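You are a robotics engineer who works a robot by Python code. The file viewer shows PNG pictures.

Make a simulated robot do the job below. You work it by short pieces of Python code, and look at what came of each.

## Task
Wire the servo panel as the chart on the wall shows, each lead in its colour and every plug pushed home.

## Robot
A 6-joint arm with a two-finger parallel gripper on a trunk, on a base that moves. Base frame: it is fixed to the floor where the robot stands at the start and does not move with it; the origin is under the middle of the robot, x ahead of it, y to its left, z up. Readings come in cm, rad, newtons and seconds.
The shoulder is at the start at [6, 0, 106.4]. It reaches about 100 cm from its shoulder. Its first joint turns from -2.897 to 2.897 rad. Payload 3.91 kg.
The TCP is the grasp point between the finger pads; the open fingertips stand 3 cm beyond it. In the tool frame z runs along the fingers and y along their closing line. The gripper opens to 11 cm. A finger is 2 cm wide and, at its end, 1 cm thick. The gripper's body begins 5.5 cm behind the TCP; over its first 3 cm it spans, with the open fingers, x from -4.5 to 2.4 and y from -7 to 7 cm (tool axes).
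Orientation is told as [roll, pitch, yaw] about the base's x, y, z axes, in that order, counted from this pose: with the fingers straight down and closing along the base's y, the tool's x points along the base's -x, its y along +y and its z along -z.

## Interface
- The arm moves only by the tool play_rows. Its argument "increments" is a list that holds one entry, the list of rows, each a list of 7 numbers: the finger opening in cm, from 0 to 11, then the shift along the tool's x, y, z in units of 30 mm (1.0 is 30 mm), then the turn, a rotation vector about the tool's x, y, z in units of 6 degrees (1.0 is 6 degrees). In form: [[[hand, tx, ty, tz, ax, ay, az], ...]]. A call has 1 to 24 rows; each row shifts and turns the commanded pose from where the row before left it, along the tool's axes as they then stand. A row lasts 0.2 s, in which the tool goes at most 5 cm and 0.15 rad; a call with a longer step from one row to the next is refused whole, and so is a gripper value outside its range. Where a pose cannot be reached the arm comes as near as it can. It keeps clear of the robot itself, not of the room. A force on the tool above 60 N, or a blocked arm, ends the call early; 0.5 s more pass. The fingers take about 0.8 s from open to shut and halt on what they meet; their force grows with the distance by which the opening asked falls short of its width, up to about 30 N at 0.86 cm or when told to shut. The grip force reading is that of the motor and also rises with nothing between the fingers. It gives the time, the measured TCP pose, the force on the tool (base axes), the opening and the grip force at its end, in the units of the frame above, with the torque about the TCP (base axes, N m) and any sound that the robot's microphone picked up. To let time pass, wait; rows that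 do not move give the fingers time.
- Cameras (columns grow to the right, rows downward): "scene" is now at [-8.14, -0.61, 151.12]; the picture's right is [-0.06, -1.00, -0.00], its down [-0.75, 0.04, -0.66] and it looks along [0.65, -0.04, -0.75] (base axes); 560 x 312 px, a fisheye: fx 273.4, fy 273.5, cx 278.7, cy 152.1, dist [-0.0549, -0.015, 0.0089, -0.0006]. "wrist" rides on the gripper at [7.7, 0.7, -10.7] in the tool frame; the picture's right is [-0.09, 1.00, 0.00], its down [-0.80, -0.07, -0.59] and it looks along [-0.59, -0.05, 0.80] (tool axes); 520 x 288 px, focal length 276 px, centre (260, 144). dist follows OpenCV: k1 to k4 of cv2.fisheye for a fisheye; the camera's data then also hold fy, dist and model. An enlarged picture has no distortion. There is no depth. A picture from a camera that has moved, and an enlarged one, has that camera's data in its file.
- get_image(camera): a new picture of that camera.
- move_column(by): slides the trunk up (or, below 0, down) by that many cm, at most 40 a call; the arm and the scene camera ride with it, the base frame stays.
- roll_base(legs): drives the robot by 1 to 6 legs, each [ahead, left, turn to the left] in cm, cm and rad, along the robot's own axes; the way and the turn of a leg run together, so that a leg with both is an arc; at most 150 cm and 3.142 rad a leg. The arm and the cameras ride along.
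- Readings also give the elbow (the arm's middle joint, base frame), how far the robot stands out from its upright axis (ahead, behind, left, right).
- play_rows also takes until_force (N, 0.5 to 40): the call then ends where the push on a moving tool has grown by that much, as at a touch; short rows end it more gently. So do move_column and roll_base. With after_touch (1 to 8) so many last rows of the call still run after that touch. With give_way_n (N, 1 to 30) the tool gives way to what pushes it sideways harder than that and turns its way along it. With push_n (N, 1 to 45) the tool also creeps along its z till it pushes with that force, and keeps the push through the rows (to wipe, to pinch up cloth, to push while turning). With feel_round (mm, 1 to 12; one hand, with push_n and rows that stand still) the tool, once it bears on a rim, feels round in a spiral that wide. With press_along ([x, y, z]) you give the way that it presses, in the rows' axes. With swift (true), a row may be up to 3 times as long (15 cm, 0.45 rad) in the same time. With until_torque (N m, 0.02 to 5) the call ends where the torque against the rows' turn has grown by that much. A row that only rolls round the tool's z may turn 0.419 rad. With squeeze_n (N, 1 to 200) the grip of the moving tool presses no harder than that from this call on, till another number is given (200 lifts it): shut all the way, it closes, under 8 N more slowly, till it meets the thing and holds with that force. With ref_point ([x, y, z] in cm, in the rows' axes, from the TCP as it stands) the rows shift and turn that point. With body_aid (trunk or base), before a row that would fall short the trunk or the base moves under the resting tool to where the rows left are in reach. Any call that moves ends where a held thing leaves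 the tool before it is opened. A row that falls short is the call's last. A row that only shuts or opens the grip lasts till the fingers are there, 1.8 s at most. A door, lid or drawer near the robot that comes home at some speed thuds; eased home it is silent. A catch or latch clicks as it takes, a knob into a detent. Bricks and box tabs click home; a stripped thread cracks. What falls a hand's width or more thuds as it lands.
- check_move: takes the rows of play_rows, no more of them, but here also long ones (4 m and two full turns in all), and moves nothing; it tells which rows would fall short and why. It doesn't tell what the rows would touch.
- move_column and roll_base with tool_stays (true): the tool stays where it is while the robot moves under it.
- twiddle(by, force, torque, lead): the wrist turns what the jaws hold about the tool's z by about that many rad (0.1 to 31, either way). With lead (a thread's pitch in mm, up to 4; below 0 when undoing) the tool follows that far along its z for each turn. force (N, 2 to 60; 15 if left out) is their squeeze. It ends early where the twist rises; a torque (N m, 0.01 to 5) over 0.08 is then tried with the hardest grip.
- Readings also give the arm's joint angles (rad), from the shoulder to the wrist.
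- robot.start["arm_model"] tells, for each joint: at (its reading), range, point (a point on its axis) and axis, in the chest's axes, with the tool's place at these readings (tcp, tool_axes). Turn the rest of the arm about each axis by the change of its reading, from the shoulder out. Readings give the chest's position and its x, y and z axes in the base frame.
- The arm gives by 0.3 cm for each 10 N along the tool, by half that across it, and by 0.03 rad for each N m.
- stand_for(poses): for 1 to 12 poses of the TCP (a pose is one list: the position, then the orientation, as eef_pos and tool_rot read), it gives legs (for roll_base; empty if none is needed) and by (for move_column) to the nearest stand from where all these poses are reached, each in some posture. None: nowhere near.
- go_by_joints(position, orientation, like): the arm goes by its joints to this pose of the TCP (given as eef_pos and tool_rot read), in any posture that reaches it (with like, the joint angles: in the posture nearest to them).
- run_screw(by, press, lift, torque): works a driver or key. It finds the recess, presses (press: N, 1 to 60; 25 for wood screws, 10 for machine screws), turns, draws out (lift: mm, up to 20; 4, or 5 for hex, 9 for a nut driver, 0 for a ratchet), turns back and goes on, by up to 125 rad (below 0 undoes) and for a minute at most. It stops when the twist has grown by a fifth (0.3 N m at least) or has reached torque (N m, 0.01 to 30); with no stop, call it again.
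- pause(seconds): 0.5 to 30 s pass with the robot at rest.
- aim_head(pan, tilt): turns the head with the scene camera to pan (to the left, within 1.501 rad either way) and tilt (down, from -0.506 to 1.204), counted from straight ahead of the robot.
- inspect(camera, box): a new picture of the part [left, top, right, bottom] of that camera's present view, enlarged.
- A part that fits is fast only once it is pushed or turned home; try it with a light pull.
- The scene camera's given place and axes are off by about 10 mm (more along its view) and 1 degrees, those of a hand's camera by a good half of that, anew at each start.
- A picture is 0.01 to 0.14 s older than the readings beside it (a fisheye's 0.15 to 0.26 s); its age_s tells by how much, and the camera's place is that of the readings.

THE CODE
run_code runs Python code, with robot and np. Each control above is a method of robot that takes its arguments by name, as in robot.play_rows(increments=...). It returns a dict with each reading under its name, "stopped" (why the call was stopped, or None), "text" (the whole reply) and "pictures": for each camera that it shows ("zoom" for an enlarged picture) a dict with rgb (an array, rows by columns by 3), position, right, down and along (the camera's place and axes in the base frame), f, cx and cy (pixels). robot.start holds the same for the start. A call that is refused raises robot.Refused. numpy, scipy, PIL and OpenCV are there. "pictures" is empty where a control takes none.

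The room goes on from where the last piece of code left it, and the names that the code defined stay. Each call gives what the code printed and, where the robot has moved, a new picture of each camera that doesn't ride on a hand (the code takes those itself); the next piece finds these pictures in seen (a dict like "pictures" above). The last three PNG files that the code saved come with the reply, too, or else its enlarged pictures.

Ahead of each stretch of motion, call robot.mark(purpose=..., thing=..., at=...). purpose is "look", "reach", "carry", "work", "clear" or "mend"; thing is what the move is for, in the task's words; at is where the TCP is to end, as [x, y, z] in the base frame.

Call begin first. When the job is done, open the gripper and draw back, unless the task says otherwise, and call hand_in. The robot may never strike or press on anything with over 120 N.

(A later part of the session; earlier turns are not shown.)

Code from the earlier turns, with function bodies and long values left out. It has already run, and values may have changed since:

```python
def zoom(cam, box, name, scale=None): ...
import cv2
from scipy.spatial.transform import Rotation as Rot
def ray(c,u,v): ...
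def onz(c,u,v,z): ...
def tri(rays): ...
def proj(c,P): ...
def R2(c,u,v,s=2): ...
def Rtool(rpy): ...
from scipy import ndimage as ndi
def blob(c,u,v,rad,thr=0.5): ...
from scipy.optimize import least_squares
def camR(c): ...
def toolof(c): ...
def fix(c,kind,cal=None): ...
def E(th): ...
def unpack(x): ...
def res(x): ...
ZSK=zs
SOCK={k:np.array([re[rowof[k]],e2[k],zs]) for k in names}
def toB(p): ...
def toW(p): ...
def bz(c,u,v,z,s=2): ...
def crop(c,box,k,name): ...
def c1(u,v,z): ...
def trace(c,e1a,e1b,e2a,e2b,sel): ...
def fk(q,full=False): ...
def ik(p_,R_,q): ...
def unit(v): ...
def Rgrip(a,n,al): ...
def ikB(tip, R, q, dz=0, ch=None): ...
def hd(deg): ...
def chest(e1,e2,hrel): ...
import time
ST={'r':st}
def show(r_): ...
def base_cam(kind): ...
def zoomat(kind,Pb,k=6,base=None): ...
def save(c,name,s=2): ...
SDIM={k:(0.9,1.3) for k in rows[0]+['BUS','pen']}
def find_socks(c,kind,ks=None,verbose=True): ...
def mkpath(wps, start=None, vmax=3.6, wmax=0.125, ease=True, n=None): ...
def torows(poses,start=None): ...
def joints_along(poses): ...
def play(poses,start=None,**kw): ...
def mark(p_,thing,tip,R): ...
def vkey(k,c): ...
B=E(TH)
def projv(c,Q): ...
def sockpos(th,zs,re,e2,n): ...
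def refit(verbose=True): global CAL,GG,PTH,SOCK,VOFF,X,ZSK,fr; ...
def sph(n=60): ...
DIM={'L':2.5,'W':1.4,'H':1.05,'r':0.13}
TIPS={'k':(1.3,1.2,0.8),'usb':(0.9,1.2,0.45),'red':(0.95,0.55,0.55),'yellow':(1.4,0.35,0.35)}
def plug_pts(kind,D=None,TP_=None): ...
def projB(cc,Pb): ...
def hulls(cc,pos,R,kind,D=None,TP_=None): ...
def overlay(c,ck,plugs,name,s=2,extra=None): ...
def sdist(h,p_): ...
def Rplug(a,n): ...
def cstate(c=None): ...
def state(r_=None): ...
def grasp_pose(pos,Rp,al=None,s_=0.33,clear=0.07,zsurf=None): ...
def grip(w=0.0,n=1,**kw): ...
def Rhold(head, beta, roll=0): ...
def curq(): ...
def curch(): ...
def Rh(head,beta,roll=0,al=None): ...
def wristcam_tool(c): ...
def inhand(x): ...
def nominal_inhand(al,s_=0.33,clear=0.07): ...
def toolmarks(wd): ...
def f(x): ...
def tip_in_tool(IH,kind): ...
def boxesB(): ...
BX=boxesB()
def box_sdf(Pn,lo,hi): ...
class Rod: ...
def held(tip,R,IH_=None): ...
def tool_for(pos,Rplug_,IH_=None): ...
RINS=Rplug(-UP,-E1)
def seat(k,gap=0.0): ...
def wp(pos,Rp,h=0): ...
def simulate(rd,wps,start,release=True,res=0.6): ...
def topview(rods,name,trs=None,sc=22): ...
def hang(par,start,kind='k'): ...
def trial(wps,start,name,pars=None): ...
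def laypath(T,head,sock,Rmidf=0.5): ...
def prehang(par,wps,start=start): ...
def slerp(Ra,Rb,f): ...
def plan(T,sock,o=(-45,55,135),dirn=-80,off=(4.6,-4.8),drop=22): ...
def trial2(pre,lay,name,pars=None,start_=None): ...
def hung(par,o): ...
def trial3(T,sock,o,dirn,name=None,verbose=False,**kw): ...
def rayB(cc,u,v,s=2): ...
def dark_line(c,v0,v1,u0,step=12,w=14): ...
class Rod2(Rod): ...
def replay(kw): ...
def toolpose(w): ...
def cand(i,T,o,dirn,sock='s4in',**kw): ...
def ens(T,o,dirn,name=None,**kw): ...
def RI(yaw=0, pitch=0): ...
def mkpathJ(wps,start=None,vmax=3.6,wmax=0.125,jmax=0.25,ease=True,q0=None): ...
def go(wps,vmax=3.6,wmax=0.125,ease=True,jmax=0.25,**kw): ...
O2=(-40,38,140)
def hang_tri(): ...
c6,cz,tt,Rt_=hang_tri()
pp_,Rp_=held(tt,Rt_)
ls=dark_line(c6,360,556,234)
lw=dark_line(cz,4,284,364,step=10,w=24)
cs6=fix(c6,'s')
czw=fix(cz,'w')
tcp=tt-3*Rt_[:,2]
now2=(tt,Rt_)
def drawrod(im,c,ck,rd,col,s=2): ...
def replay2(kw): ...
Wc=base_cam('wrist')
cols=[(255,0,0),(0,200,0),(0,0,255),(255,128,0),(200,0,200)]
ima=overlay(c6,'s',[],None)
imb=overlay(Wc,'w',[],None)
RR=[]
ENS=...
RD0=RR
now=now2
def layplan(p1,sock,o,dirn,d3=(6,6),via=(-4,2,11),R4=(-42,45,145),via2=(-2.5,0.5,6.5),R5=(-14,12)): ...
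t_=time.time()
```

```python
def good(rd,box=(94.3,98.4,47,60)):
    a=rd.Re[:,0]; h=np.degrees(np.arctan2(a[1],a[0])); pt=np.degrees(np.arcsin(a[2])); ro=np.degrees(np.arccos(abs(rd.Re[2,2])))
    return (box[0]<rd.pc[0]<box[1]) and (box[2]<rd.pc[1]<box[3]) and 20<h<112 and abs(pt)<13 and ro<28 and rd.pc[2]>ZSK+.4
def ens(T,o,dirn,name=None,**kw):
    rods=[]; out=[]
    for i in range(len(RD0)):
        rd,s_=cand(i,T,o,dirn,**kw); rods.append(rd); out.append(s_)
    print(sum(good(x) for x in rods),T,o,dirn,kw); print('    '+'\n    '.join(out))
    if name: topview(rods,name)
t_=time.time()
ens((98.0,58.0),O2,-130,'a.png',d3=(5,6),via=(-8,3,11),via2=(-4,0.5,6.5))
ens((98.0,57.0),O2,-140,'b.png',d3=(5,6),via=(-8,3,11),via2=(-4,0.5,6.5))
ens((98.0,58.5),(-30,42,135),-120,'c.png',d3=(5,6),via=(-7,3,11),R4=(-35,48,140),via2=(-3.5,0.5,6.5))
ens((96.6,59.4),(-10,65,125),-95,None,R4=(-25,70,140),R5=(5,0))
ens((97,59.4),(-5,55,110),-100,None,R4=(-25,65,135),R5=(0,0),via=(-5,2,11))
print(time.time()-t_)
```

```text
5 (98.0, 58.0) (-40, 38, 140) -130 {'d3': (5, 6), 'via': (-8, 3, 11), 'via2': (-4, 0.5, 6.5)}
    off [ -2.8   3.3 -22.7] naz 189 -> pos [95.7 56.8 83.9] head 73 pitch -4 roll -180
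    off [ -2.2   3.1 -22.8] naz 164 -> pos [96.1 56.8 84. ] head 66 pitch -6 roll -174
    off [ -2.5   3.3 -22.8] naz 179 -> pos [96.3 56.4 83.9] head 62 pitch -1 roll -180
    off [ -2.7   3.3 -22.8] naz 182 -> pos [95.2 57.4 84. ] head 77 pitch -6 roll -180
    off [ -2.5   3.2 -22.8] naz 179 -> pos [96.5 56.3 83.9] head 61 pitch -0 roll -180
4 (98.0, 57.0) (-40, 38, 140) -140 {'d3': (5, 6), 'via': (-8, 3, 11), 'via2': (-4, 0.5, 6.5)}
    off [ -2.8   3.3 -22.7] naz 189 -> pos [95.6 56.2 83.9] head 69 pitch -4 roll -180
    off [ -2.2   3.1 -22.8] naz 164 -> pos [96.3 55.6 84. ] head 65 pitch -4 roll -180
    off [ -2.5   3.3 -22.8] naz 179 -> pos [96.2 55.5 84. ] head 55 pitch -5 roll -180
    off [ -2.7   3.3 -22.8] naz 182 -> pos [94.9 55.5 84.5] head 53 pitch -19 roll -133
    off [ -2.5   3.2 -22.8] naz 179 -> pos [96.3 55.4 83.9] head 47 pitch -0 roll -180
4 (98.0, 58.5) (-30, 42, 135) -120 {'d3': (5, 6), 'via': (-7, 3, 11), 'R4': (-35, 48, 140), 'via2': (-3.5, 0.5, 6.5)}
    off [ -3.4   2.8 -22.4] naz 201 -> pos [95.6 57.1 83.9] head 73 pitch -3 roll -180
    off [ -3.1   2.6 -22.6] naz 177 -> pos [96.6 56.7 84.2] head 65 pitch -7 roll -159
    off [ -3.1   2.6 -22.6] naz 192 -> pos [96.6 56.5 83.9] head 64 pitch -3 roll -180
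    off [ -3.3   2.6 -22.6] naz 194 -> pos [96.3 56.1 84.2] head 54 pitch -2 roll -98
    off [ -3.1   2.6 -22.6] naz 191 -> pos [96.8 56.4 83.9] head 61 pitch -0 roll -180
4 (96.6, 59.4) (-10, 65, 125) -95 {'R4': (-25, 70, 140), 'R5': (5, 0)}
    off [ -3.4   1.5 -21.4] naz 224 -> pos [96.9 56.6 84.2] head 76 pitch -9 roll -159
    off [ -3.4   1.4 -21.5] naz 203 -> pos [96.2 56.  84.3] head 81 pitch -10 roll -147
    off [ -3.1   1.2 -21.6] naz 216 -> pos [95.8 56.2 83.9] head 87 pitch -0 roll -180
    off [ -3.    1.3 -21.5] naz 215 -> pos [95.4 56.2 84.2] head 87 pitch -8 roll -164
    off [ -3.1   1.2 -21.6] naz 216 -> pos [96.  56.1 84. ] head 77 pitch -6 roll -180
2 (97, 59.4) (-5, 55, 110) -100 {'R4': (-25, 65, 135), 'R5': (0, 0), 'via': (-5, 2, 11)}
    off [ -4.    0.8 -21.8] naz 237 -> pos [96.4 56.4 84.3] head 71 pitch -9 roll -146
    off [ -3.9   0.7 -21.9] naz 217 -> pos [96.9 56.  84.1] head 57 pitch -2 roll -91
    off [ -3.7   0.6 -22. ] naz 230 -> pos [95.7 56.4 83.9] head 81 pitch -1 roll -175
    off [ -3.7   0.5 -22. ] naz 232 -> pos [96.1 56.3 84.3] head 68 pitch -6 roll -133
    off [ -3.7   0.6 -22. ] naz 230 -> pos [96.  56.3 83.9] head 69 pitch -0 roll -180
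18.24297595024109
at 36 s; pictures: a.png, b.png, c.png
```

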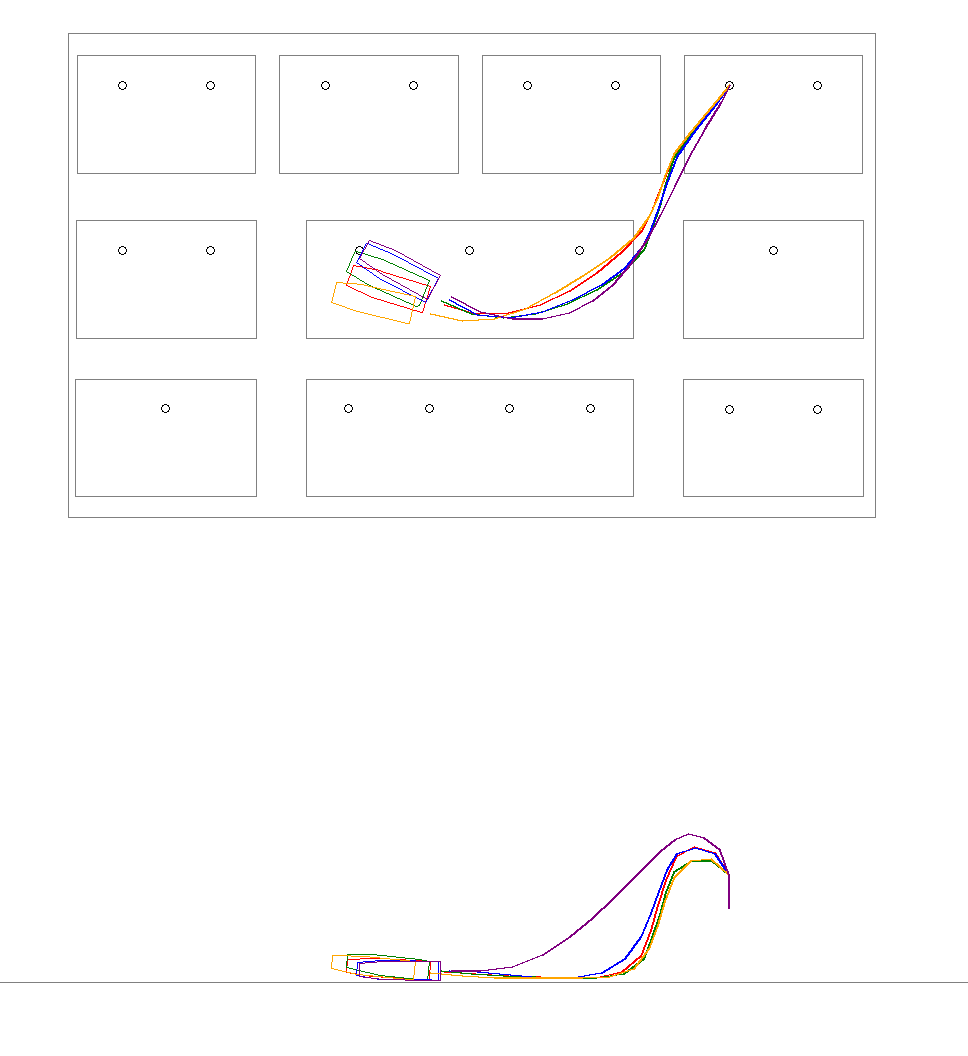

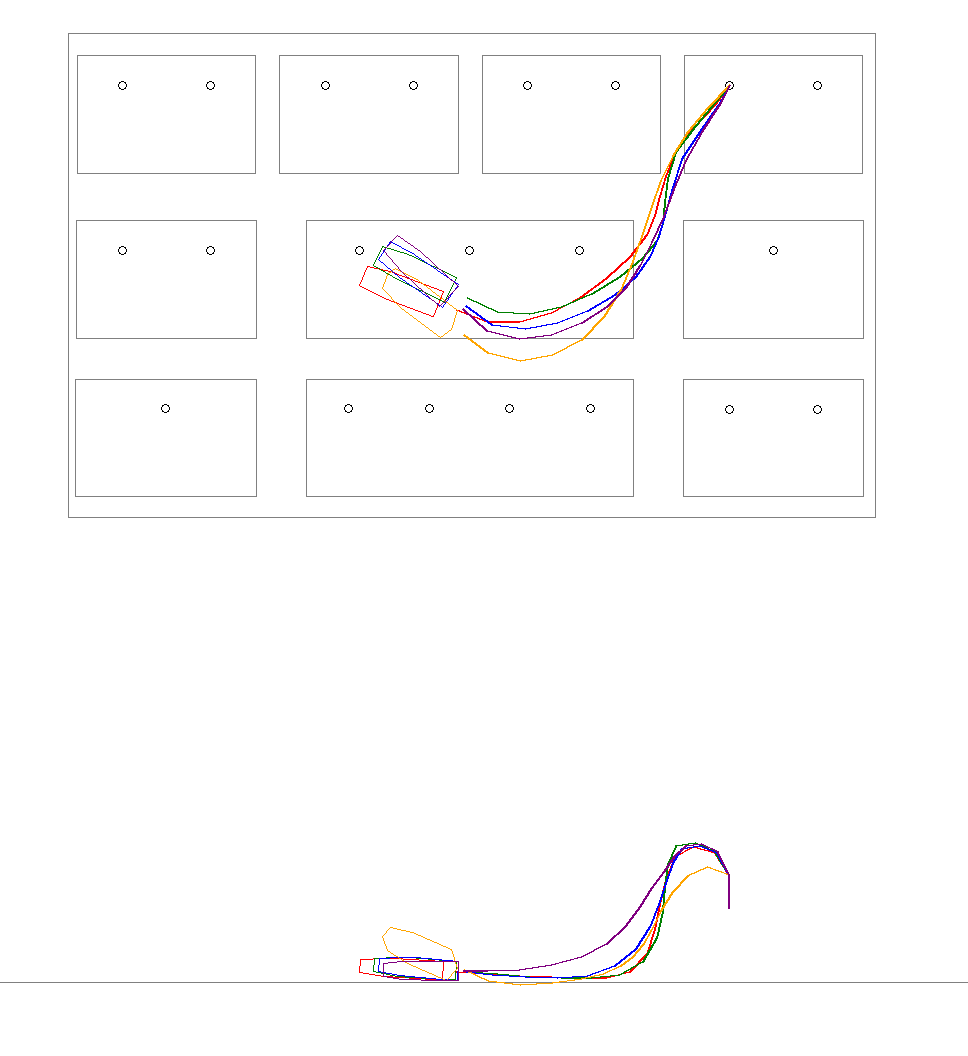

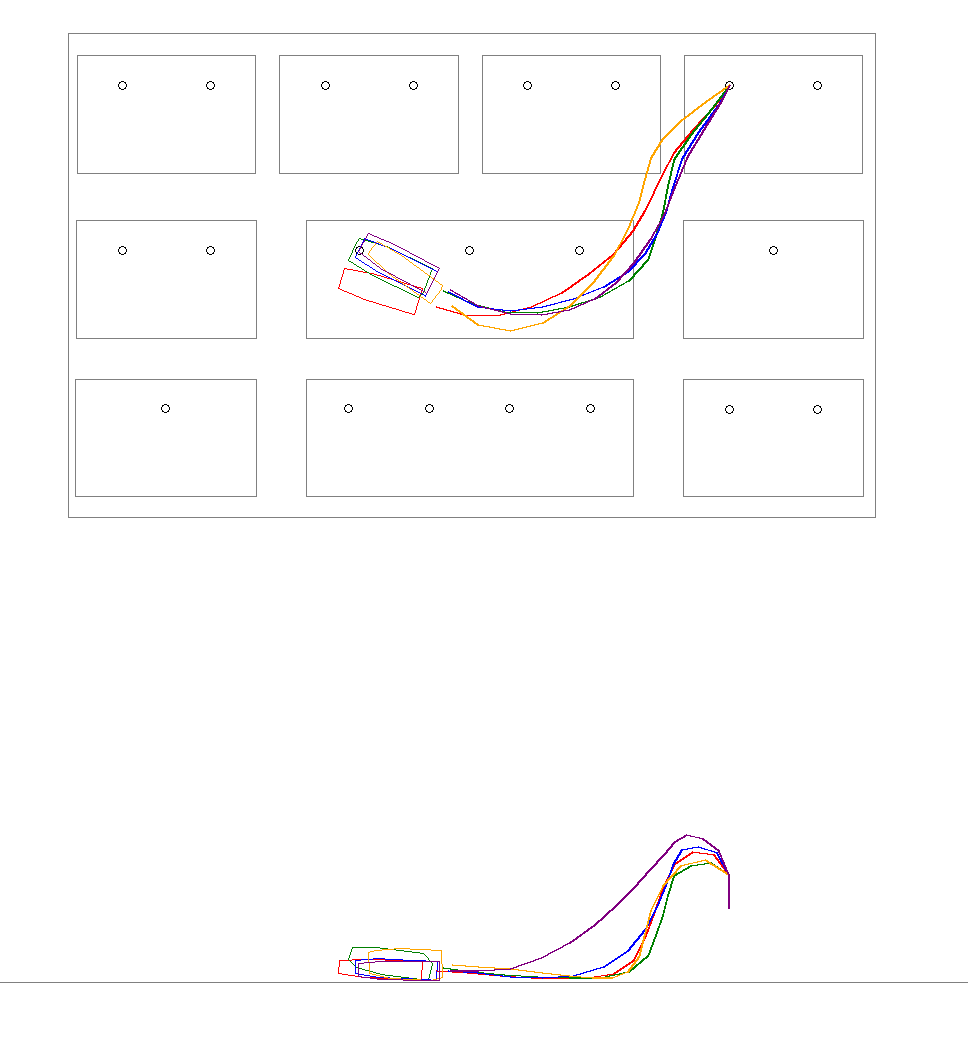

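```python
def clearance(poses,q0=None,verbose=True):
    q=curq() if q0 is None else q0; ch=curch(); worst={}
    for t,R,h in poses:
        q,ok=ikB(t,R,q,0,ch); a,Ra,ps_,ax=fk(q,True); W_=lambda p_:toB(ch[0]+ch[1]@p_); tcp=t-3*R[:,2]
        j5=toB(ch[1]@ax[4]); fa=toB(ch[1]@ax[3]); wc=W_(ps_[4])
        parts={'cam':([tcp+R@[8.0,0.2,-11.8]],2.2),'body':([tcp+R@[x,y,z_] for x in(-2.4,2.4) for y in(-5.8,0,5.8) for z_ in(-5.5,-10.5)]+[tcp+R@[-4.5,y,z_] for y in(-2,2) for z_ in(-7.5,-12)],0),
          'wrist':([tcp+R@[0,0,z_] for z_ in(-14,-17,-20.5)],4.6),'fore':([wc+sg*7.5*j5-d*fa for d in(0,5,10) for sg in (FSIGN,)],4.5)}
        for k,(pts,rad) in parts.items():
            sd,_=box_sdf(np.array(pts),BX[:,0],BX[:,1]); m=sd.min()-rad
            if k not in worst or m<worst[k][0]: worst[k]=(round(float(m),1),t.round(1).tolist())
    if verbose: print('clearance',worst)
    return worst
a,Ra,ps_,ax=fk(curq(),True); j5=toB(curch()[1]@ax[4]); print('j5 axis now',j5); FSIGN=-np.sign(j5[2])
tt,Rt_=state(); pp_,_=held(tt,Rt_)
p1=pp_+np.array([97.7,58.2,ZSK])-np.array([97.9,59.0,85.3])
LP=layplan(p1,'s4in',O2,-130,d3=(5,6),via=(-8,3,11),via2=(-4,0.5,6.5))
LP=[wp(p1+[0,0,0.3],Rhold(*O2))]+LP
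ps=mkpathJ(LP[:-1],vmax=1.4,wmax=0.1); joints_along(ps); clearance(ps)
```

```text
j5 axis now [-0.154 -0.737 -0.658]
rows 26 ik ok True limit hit False min [ 1.27  0.48  1.26 -2.61  0.23  0.25] max [ 1.49  0.7   1.8  -0.19  0.82  2.34] max step [0.02 0.02 0.06 0.26 0.09 0.26]
clearance {'cam': (5.1, [98.0, 43.7, 94.0]), 'body': (7.0, [104.9, 41.8, 86.8]), 'wrist': (9.7, [97.5, 44.2, 94.7]), 'fore': (9.9, [97.5, 44.2, 94.7])}
at 36 s; pictures: none, as the robot has not moved
```

```python
def gam(c,g=0.7): return (np.clip((c['rgb'] if isinstance(c,dict) else c)/255.,0,1)**g*255).astype(np.uint8)
r=go(LP[:4],vmax=1.4,wmax=0.1)
S=base_cam('scene'); c3=zoomat('scene',[97,52,87],5,S); save(gam(c3),'a.png')
Wc=base_cam('wrist'); save(gam(Wc),'b.png')
```

```text
rows 14 ik ok True limit hit False min [ 1.27  0.48  1.59 -2.61  0.7   1.91] max [ 1.47  0.57  1.81 -2.29  0.82  2.33] max step [0.02 0.01 0.03 0.04 0.02 0.05]
t=39.3 tip [97.12 44.64 95.11] z [ 0.95  -0.3   -0.086] y [ 0.243  0.882 -0.403] F [ 0.5  0.6 -0.2] w 1.4 gf 30.1 q [ 1.46  0.56  1.79 -2.54  0.78  2.31] stop: None
    ["joints allow a turn about the tool's z of: [0.698, -5.236]"]
    err [-0.07 -0.11  0.12] [-0.005  0.003 -0.005]
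at 42 s; pictures: scene, a.png, b.png
```

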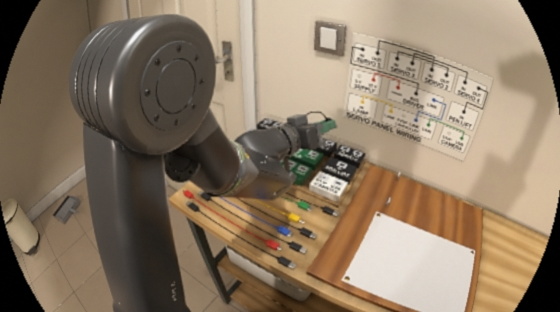

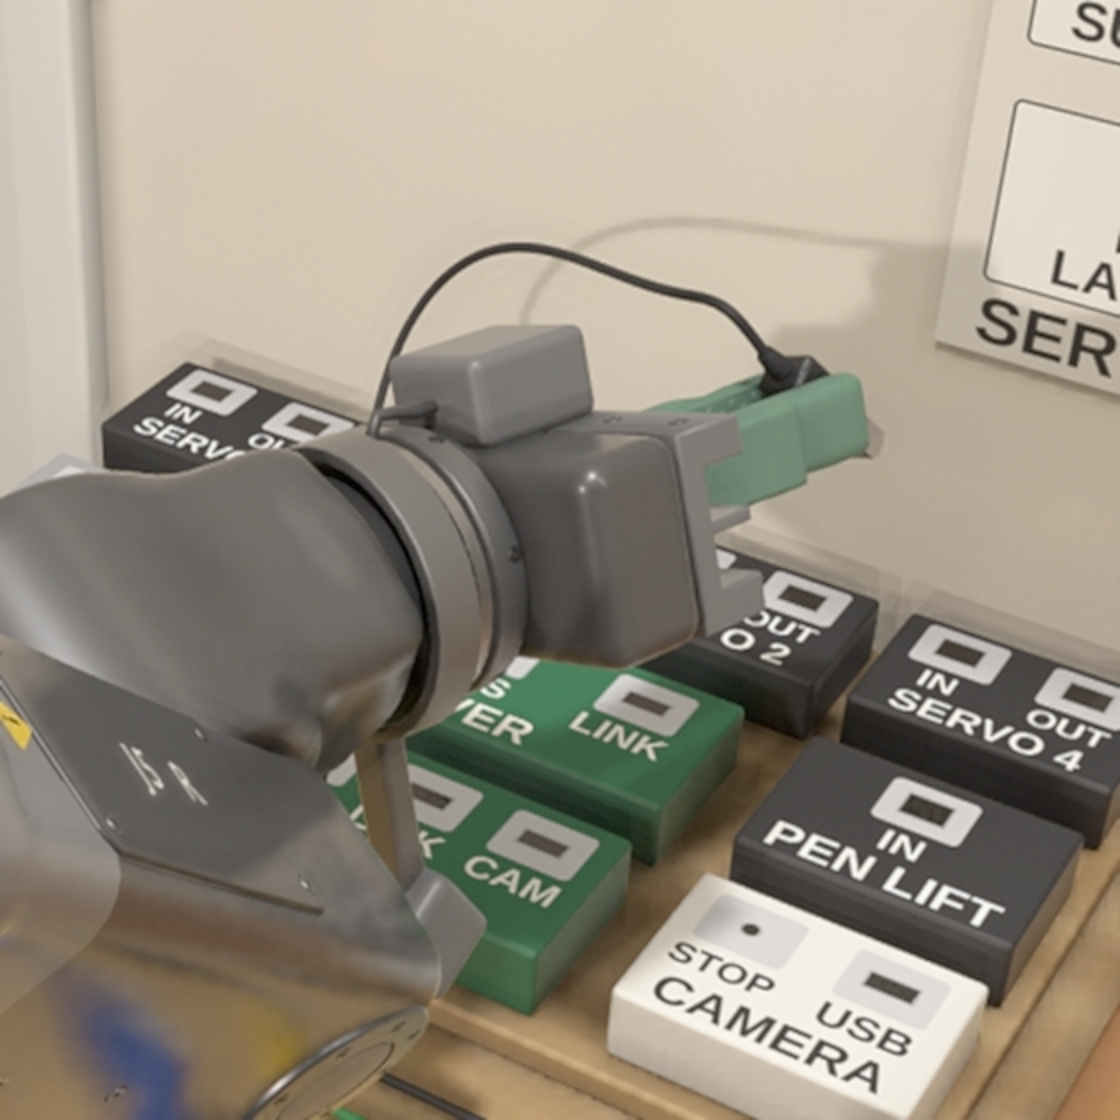

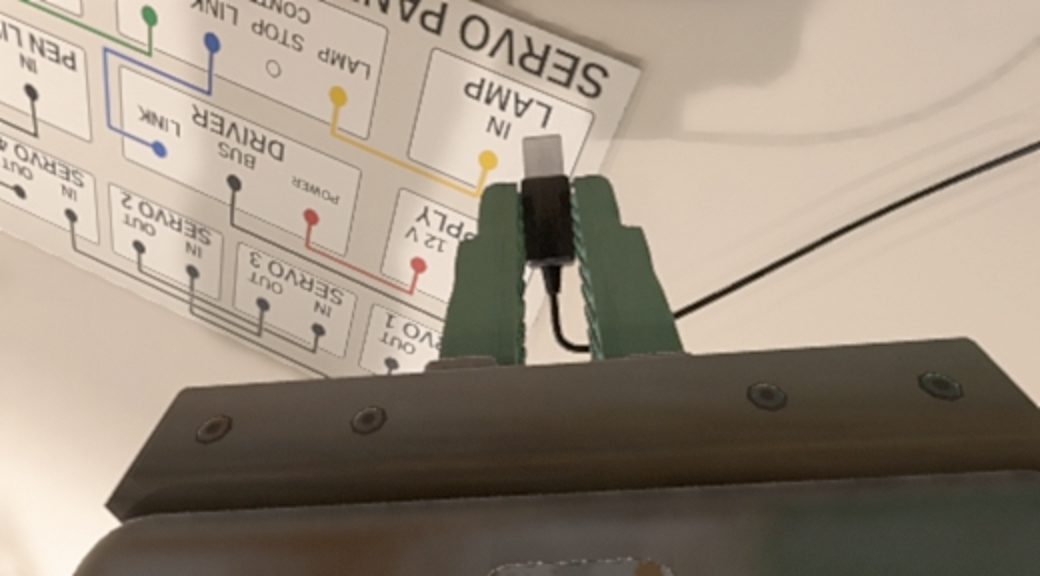

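```python
time.sleep(2.5)
S=base_cam('scene'); c3=zoomat('scene',[97,52,87],5,S); save(gam(c3),'a.png')
Wc=base_cam('wrist'); 
cs3=fix(c3,'s'); cw_=fix(Wc,'w')
cur=np.array([(768,350),(745,320),(720,300),(680,292),(640,283),(600,265),(560,250),(520,245),(480,253),(445,275),(415,310),(395,355),(380,400),(373,430)])/2
from scipy.interpolate import splprep,splev
tck,_=splprep(cur.T,s=0); dense=np.array(splev(np.linspace(0,1,500),tck)).T
for uv in [(677,317),(760,272),(850,226),(950,178),(1038,147)]:
    ow,dw=rayB(cw_,*uv); ts=np.linspace(10,30,800); Q=ow+ts[:,None]*dw; q=projB(cs3,Q); e=np.linalg.norm(q[:,None]-dense[None],axis=2).min(1); i=e.argmin(); print(Q[i].round(1),(q[i]*2).round(0),e[i].round(1))
```

```text
[97.4 49.4 97.1] [665. 289.] 0.2
[99.9 51.5 95.6] [631. 280.] 0.2
[103.2  54.3  93.9] [593. 262.] 0.2
[107.1  58.   91.5] [544. 247.] 0.3
[108.3  60.5  89.5] [491. 268.] 9.1
at 44 s; pictures: a.png
```

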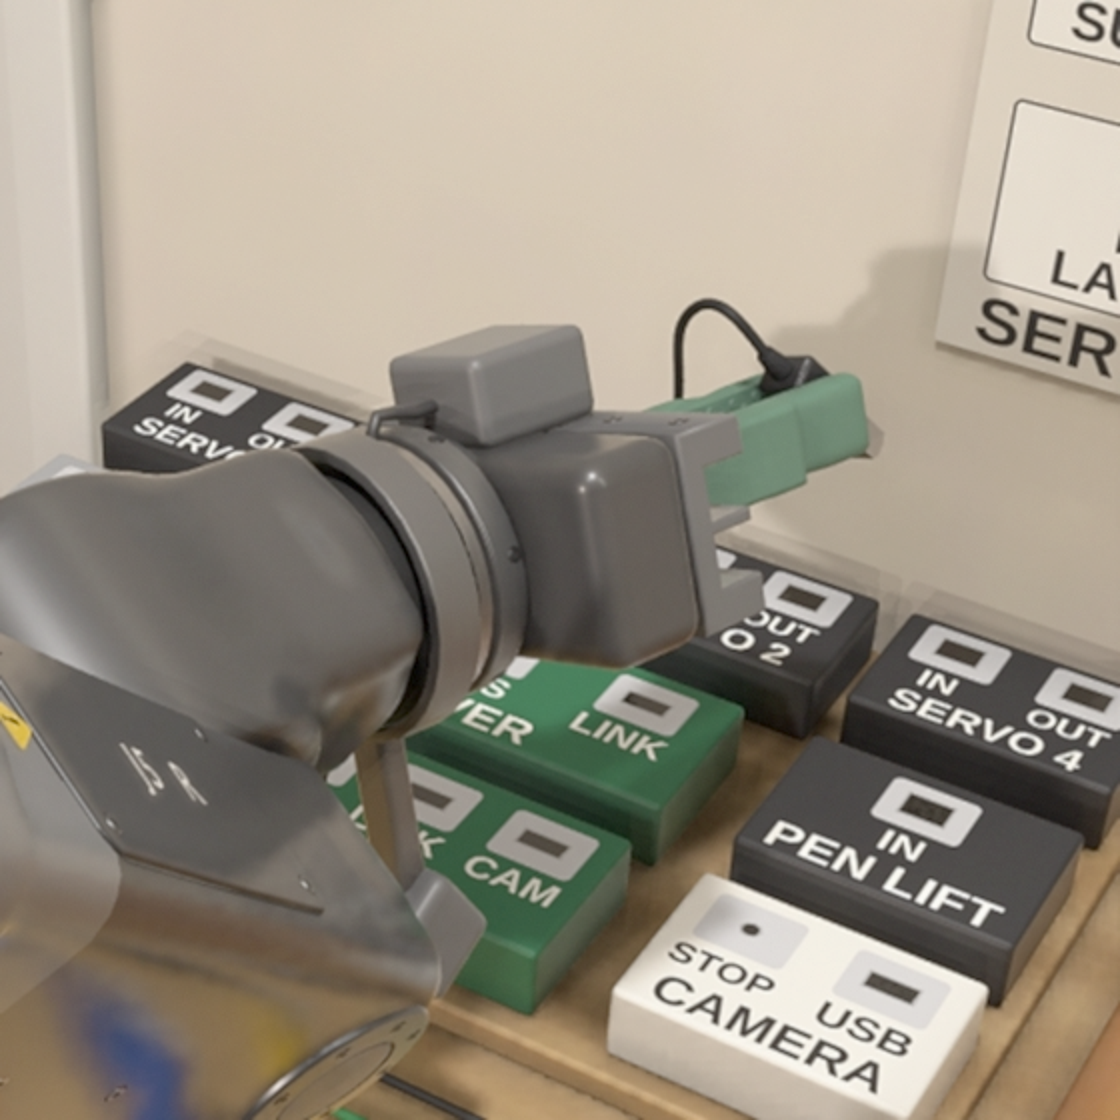

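```python
Wc=base_cam('wrist'); save(gam(Wc),'b.png')
S=base_cam('scene'); c3=zoomat('scene',[92,55,85],3,S); save(gam(c3),'a.png')
```

```text
at 44 s; pictures: b.png, a.png
```

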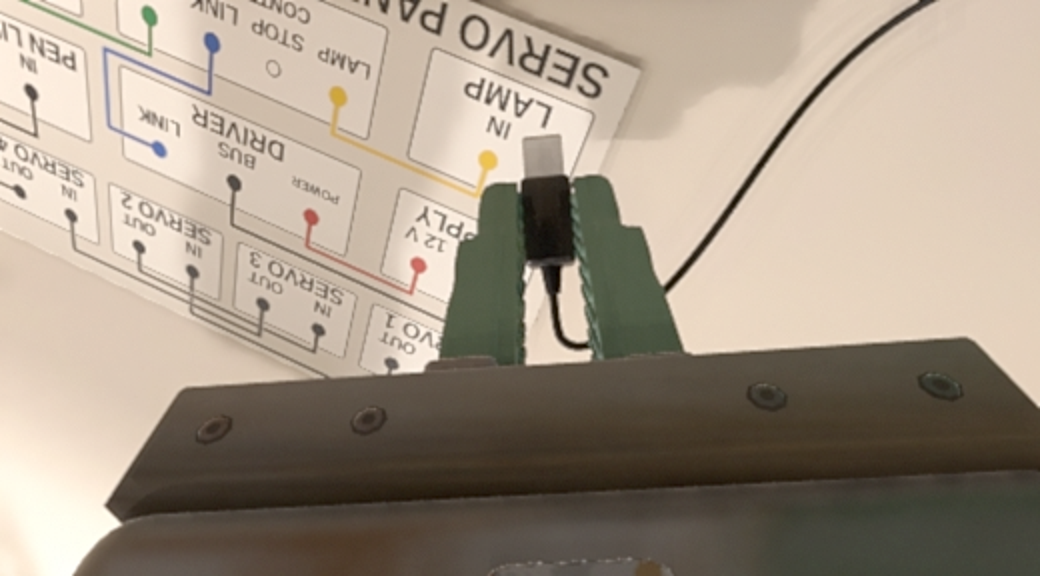

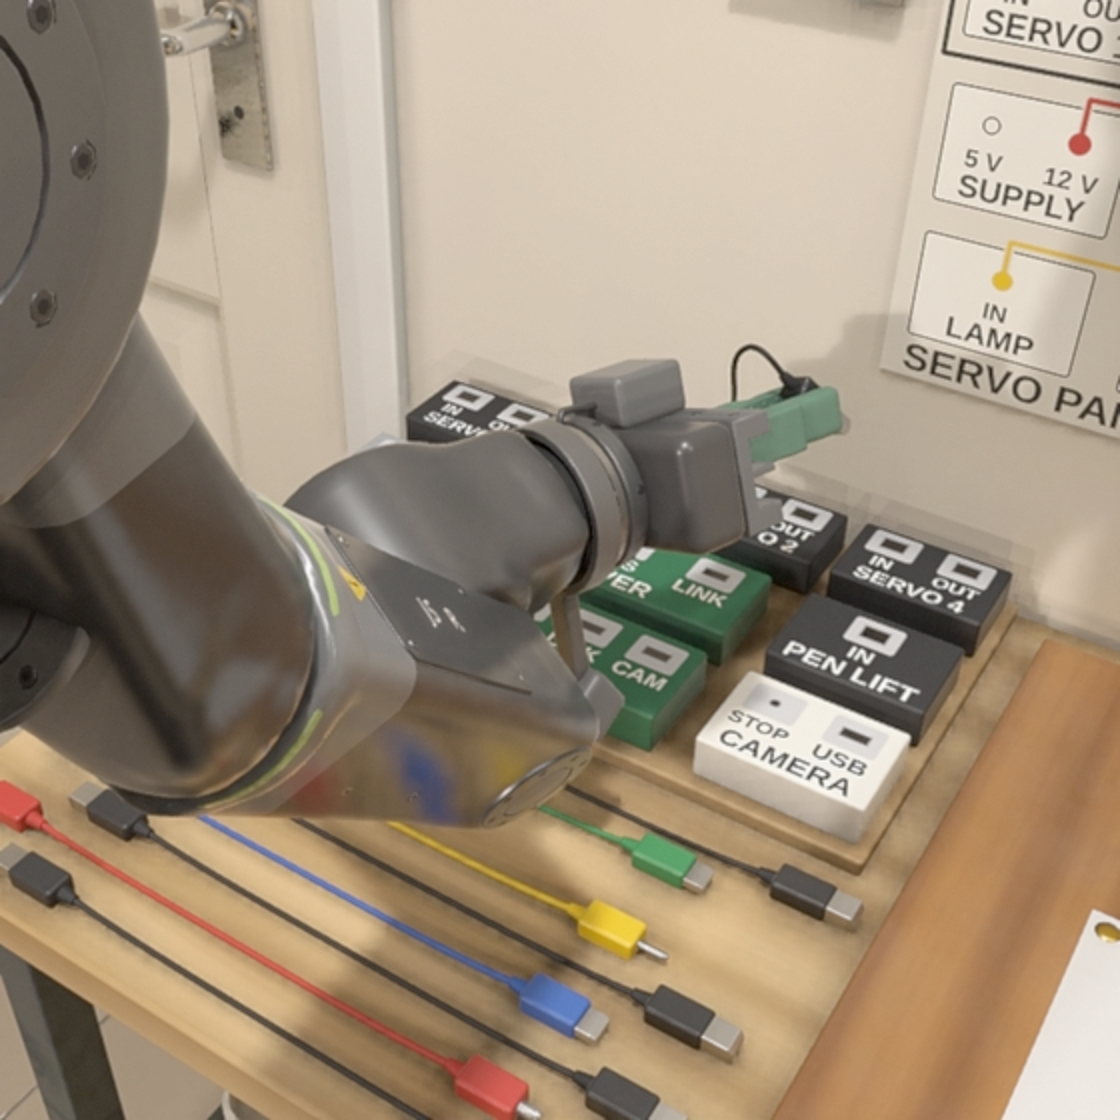

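```python
S_=seat('s4in')
r=go([LP[4],wp(S_+[-0.3,0,3.0],RINS),wp(S_+[0,0,1.9],RINS)],vmax=1.4,wmax=0.1)
Wc=base_cam('wrist'); save(gam(Wc),'b.png')
def sockpoly(k,grow=0):
    a,b=SDIM[k][0]/2+grow,SDIM[k][1]/2+grow
    return SOCK[k]+np.array([[a,b,0],[a,-b,0],[-a,-b,0],[-a,b,0]])
ZI=robot.inspect(camera='wrist',box=[195,20,355,108])['pictures']['zoom']
overlay(ZI,'w',[held(*state())+('k',)],'a.png',extra=[sockpoly(k) for k in ('s4in','s4out','s2out')])
c3=zoomat('scene',SOCK['s4in']+[-3,2,2],6); overlay(c3,'s',[held(*state())+('k',)],'c.png',extra=[sockpoly(k) for k in ('s4in','s4out')])
```

```text
rows 16 ik ok True limit hit False min [ 1.44  0.55  1.27 -2.54  0.23  0.26] max [ 1.48  0.71  1.79 -0.19  0.78  2.32] max step [0.01 0.03 0.07 0.25 0.09 0.25]
t=47.3 tip [104.89  42.03  86.12] z [ 0.717  0.013 -0.697] y [-0.004  1.     0.015] F [ 0.4 -0.5 -0.1] w 1.4 gf 30.6 q [ 1.46  0.71  1.28 -0.2   0.36  0.27] stop: None
    ["joints allow a turn about the tool's z of: [2.793, -3.316]"]
    err [-0.05  0.14 -0.27] [ 0.003 -0.     0.004]
at 48 s; pictures: scene, b.png, a.png, c.png
```

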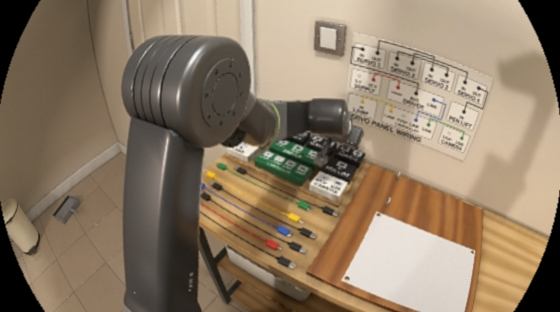

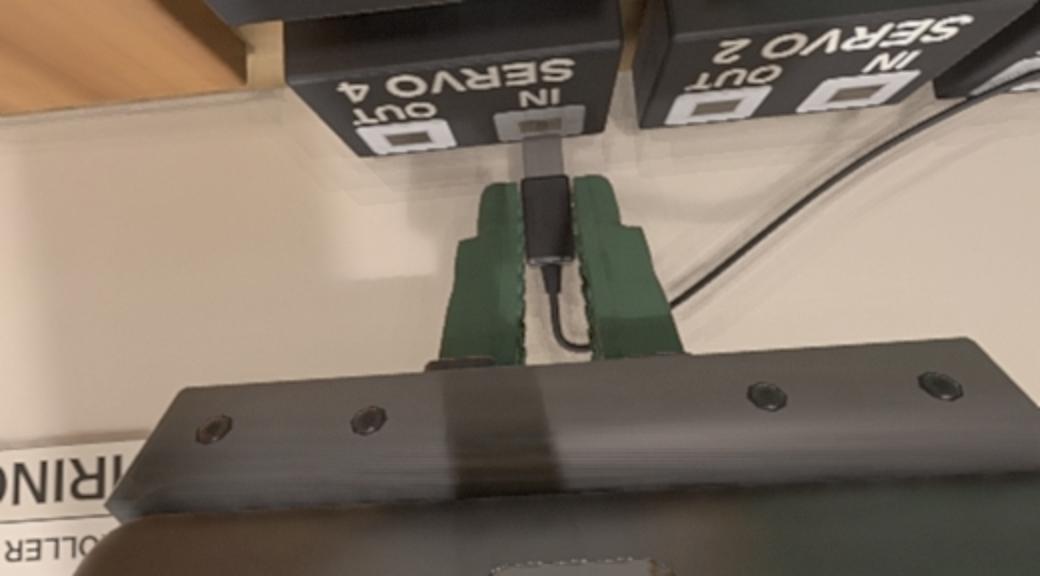

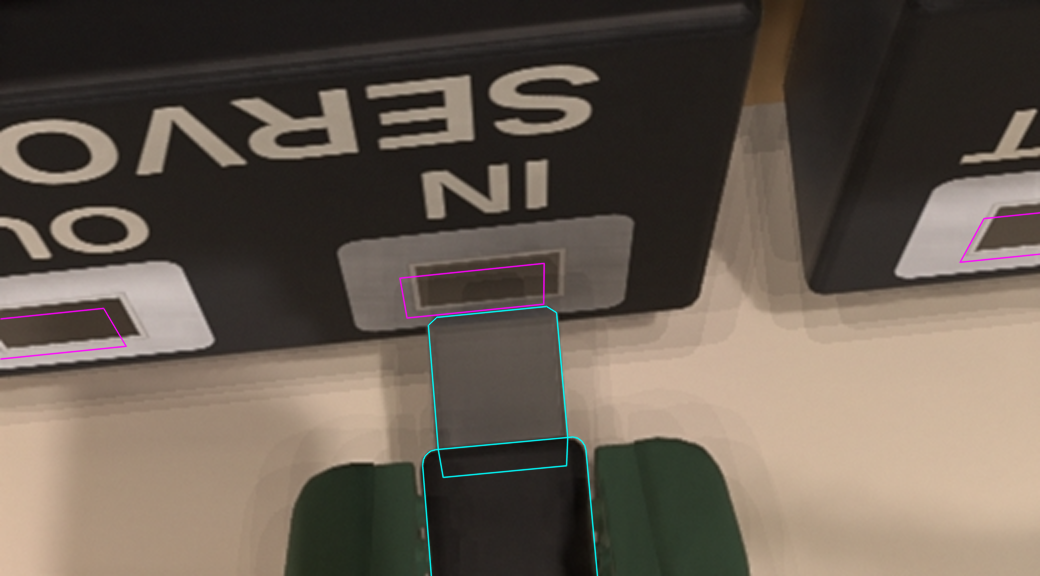

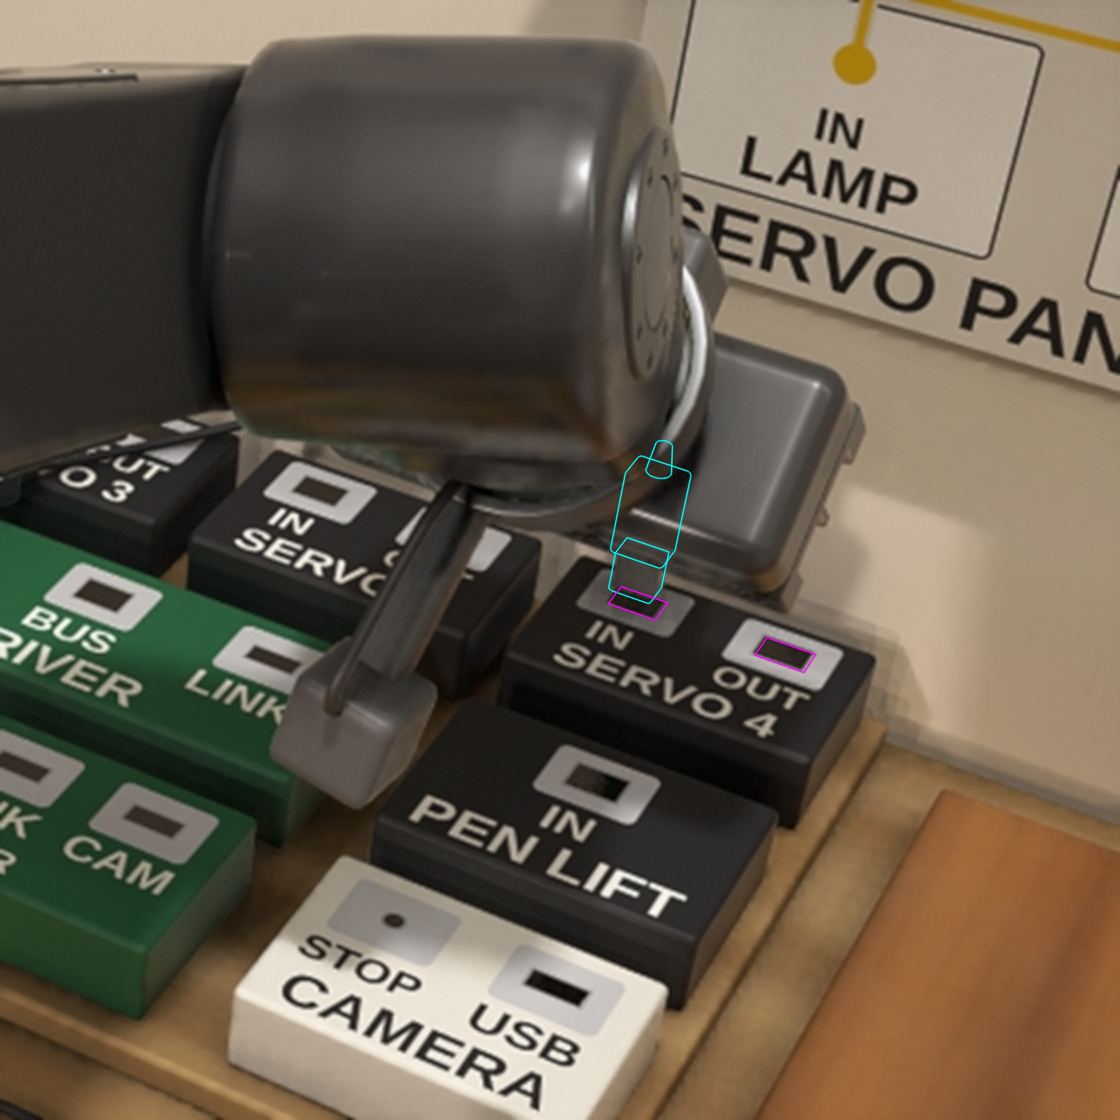

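```python
def blob2(c,cc,k,shift=np.zeros(2)):
    # dark patch of socket k, thresholded against its own light plate
    g=c['rgb'].astype(float).mean(2); H_,W_=g.shape
    poly=projB(cc,sockpoly(k,0.4))+shift; q=poly.mean(0)
    if poly.min()<1 or poly[:,0].max()>W_-1 or poly[:,1].max()>H_-1: return None
    S=3; x0,y0=np.floor(poly.min(0)).astype(int); x1,y1=np.ceil(poly.max(0)).astype(int)
    w_=cv2.resize(g[y0:y1,x0:x1],None,fx=S,fy=S,interpolation=cv2.INTER_CUBIC)
    m=np.zeros(w_.shape,np.uint8); cv2.fillPoly(m,[((poly-[x0,y0])*S).astype(np.int32)],1)
    lo=np.percentile(w_[m>0],5); hi=np.percentile(w_[m>0],80)
    if hi-lo<12: return None
    lab,n=ndi.label((w_<lo+.45*(hi-lo))&(m>0)); best=None
    inner=projB(cc,sockpoly(k)); a0=cv2.contourArea(inner.astype(np.float32))*(0.785 if SDIM[k][0]==SDIM[k][1] else 1)
    for j in range(1,n+1):
        mm=ndi.binary_fill_holes(lab==j); ys,xs=np.nonzero(mm); a=len(xs)/S/S; ctr=np.array([x0+(xs.mean()+.5)/S,y0+(ys.mean()+.5)/S])
        sc=abs(np.log(a/a0))+np.linalg.norm(ctr-q)/30
        if best is None or sc<best[0]: best=(sc,ctr,a/a0,(ndi.binary_dilation(mm)&(m==0)).any())
    return best[1:] if best else None
def shifted(cc,tip,x):
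    dR=B@Rot.from_rotvec(x[3:]).as_matrix()@B.T; d=dict(cc); t=toW(tip); d['position']=t+dR@(cc['position']-t)+toW(x[:3])
    for k in('right','down','along'): d[k]=dR@cc[k]
    return d
def localize(ks,k_=3.3,verbose=True,store=True):
    Wc=base_cam('wrist'); tip,R=cstate(Wc); cw=fix(Wc,'w'); L=[]
    for k in ks:
        q=projB(cw,SOCK[k])[0]
        if not(8<q[0]<512 and 4<q[1]<280) or (toW(SOCK[k])-cw['position'])@cw['along']<2: continue
        c=zoomat('wrist',SOCK[k],k_,Wc); cc=fix(c,'w'); sh=np.zeros(2); b=None
        for it in range(3):
            b=blob2(c,cc,k,sh)
            if b is None: break
            sh=b[0]-projB(cc,sockpoly(k)).mean(0)
        if b is None: print('  ',k,'not found'); continue
        ok=(0.6<b[1]<1.4) and not b[2]
        if verbose: print('  ',k,sh.round(1),round(b[1],2),'' if ok else 'REJ')
        if ok: L.append((k,c,cc,b[0]))
    def cen(cc,k):
        M=cv2.moments(projB(cc,sockpoly(k)).astype(np.float32)); return np.array([M['m10'],M['m01']])/M['m00']
    def cen2(cc,k):
        p_=projB(cc,sockpoly(k)); x,y=p_.T; cr=x*np.roll(y,-1)-np.roll(x,-1)*y; return np.array([((x+np.roll(x,-1))*cr).sum(),((y+np.roll(y,-1))*cr).sum()])/(3*cr.sum())
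    f=lambda x: np.concatenate([(cen2(shifted(cc,tip,x),k)-b)/0.6 for k,c,cc,b in L]+[x[:3]/0.12,x[3:]/0.003])
    so=least_squares(f,np.zeros(6),loss='soft_l1',x_scale=[.1]*3+[.003]*3); sd=np.sqrt(np.diag(np.linalg.inv(so.jac.T@so.jac)))
    if verbose: print('   shift',so.x[:3].round(3),(so.x[3:]*1000).round(1),'sd',sd[:3].round(3),'res',so.fun[:-6].round(1))
    if store: LOC.append(L)
    return tip+so.x[:3],Rot.from_rotvec(so.x[3:]).as_matrix()@R
LOC=[]
def align_report(stt,k,kind,IH_=None):
    pp,Rp=held(*stt,IH_); tipp=pp+Rp[:,0]*(DIM['L']/2+TIPS[kind][0]); print('tip - socket',(tipp-SOCK[k]).round(3),'axis',Rp[:,0].round(3),'w',Rp[:,1].round(3)); return tipp-SOCK[k]
stt=localize(['s4out','s4in','s2out','s2in'])
align_report(stt,'s4in','k'); align_report(state(),'s4in','k'); align_report(state(r),'s4in','k')
```

```text
s4out [ 7.7 -5.7] 0.98 
   s4in [ 7.4 -5.4] 0.96 
   s2out [ 7.4 -5.7] 0.98 
   s2in [ 7.6 -5.7] 0.98 
   shift [-0.007 -0.144  0.093] [-0.2 -0.  -0.3] sd [0.023 0.009 0.011] res [-0.2  0.2  0.  -0.3  0.1  0.1 -0.1  0. ]
tip - socket [-0.053  0.002  0.46 ] axis [ 0.     0.003 -1.   ] w [ 0.003 -1.    -0.003]
tip - socket [-0.047  0.146  0.366] axis [ 0.     0.003 -1.   ] w [ 0.003 -1.    -0.003]
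tip - socket [0.004 0.226 0.56 ] axis [ 0.004  0.005 -1.   ] w [ 0.003 -1.    -0.005]
at 48 s; pictures: 155_zoom.png, 156_zoom.png, 157_zoom.png
```

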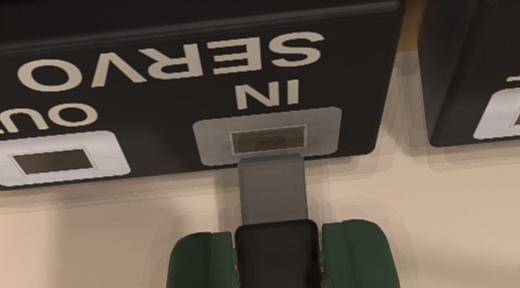

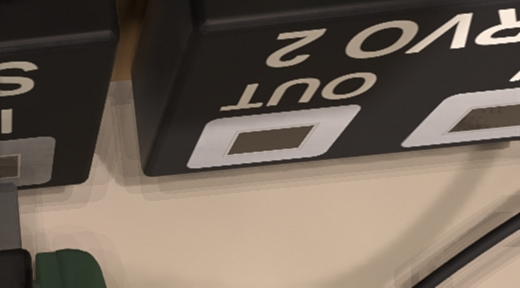

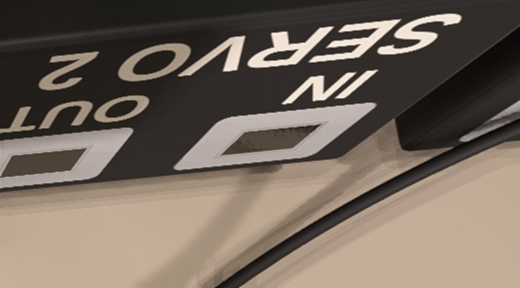

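```python
def relmove(d,n,R=None,hand=None,st0=None,**kw):
    t0,R0=st0 or state(); d=np.array(d,float); h=ST['hand'] if hand is None else hand
    if d.ndim==1: d=np.outer(np.arange(1,n+1)/n,d)
    rows_=torows([(t0+x,R0,h) for x in d],(t0,R0))
    r_=robot.play_rows(increments=[rows_],**kw); ST['hand']=h; return show(r_)
mark('work','black lead plug into SERVO 4 IN',*tool_for(S_,RINS))
path=[[0.05,0,-0.15]]+[[0.05,0,-0.15-0.22*i] for i in range(1,9)]
r=relmove(path,0,st0=stt,until_force=6)
stt=localize(['s4out','s2out','s2in']); align_report(stt,'s4in','k')
ZI=robot.inspect(camera='wrist',box=[195,20,355,108])['pictures']['zoom']; save(gam(ZI),'a.png')
```

```text
t=49.8 tip [104.9   41.93  84.75] z [ 0.718  0.011 -0.696] y [-0.001  1.     0.014] F [ 1.9  0.9 -0.6] w 1.4 gf 29.8 q [ 1.46  0.72  1.3  -0.21  0.33  0.29] stop: stopped in row 9: the force on the tool changed by as much as was asked; the commanded pose now lies on the row's line, as far along as the tool got
    ["joints allow a turn about the tool's z of: [2.618, -3.316]", "stopped in row 9: the force on the tool changed by as much as was asked; the commanded pose now lies on the row's line, as far along as the tool got"]
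   s4out [9.3 3. ] 0.94 
   s2out [5.7 3. ] 0.95 
   s2in [4.7 2.9] 0.95 
   shift [-0.122 -0.134 -0.026] [ 0.6  0.1 -0.8] sd [0.023 0.01  0.011] res [-0.2 -0.   0.3 -0.1 -0.2  0.1]
tip - socket [ 0.011 -0.014 -0.846] axis [ 0.003  0.003 -1.   ] w [ 0.003 -1.    -0.003]
at 50 s; pictures: scene, a.png
```

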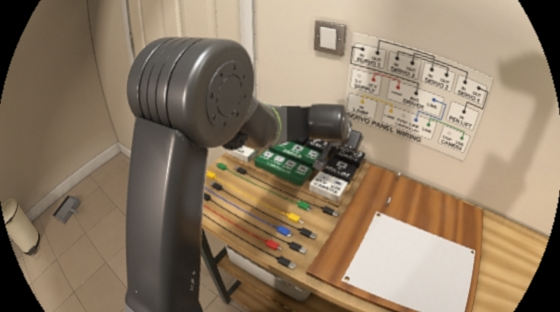

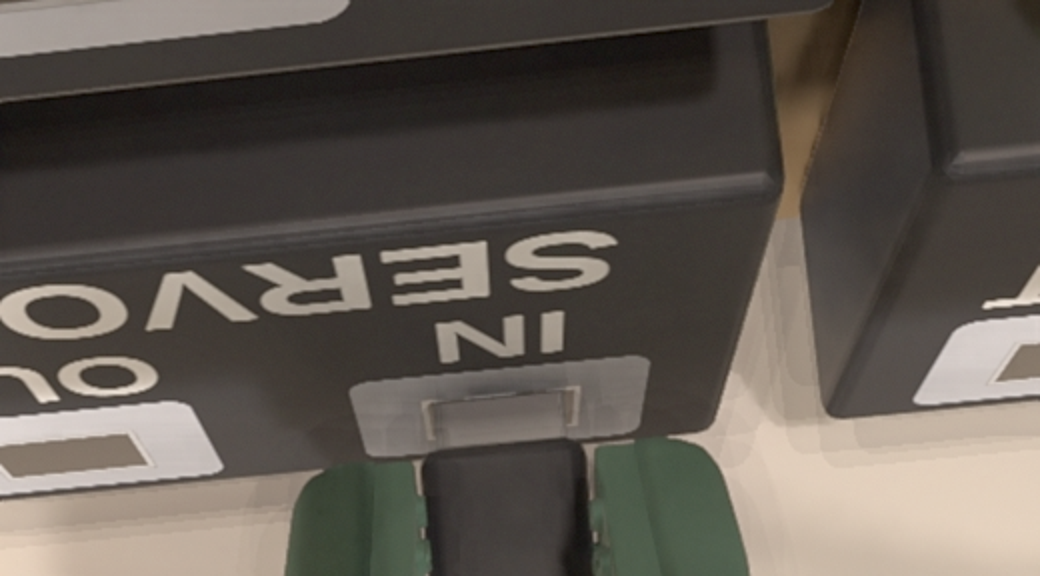

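```python
r=relmove([0,0,-1.2],8,st0=stt,until_force=20)
stt=localize(['s4out','s2out','s2in']); align_report(stt,'s4in','k')
ZI=robot.inspect(camera='wrist',box=[195,40,355,128])['pictures']['zoom']; overlay(ZI,'w',[held(*state())+('k',)],'a.png'); save(gam(ZI),'b.png')
```

```text
t=51.6 tip [104.93  42.    84.45] z [ 0.728  0.011 -0.685] y [-0.003  1.     0.013] F [ 0.7 -0.2 11.4] w 1.4 gf 30.3 q [ 1.46  0.73  1.31 -0.24  0.29  0.32] stop: None
    ["joints allow a turn about the tool's z of: [2.618, -3.316]", 'heard: snap']
   s4out [11.5 -2. ] 0.97 
   s2out [10.7 -2.3] 0.97 
   s2in [11.3 -2.5] 0.98 
   shift [-0.032 -0.202  0.028] [ 0.2  0.  -1. ] sd [0.023 0.01  0.01 ] res [-0.2 -0.   0.5  0.  -0.3  0. ]
tip - socket [ 0.024  0.001 -1.274] axis [ 0.017  0.002 -1.   ] w [ 0.004 -1.    -0.002]
at 52 s; pictures: scene, a.png, b.png
```

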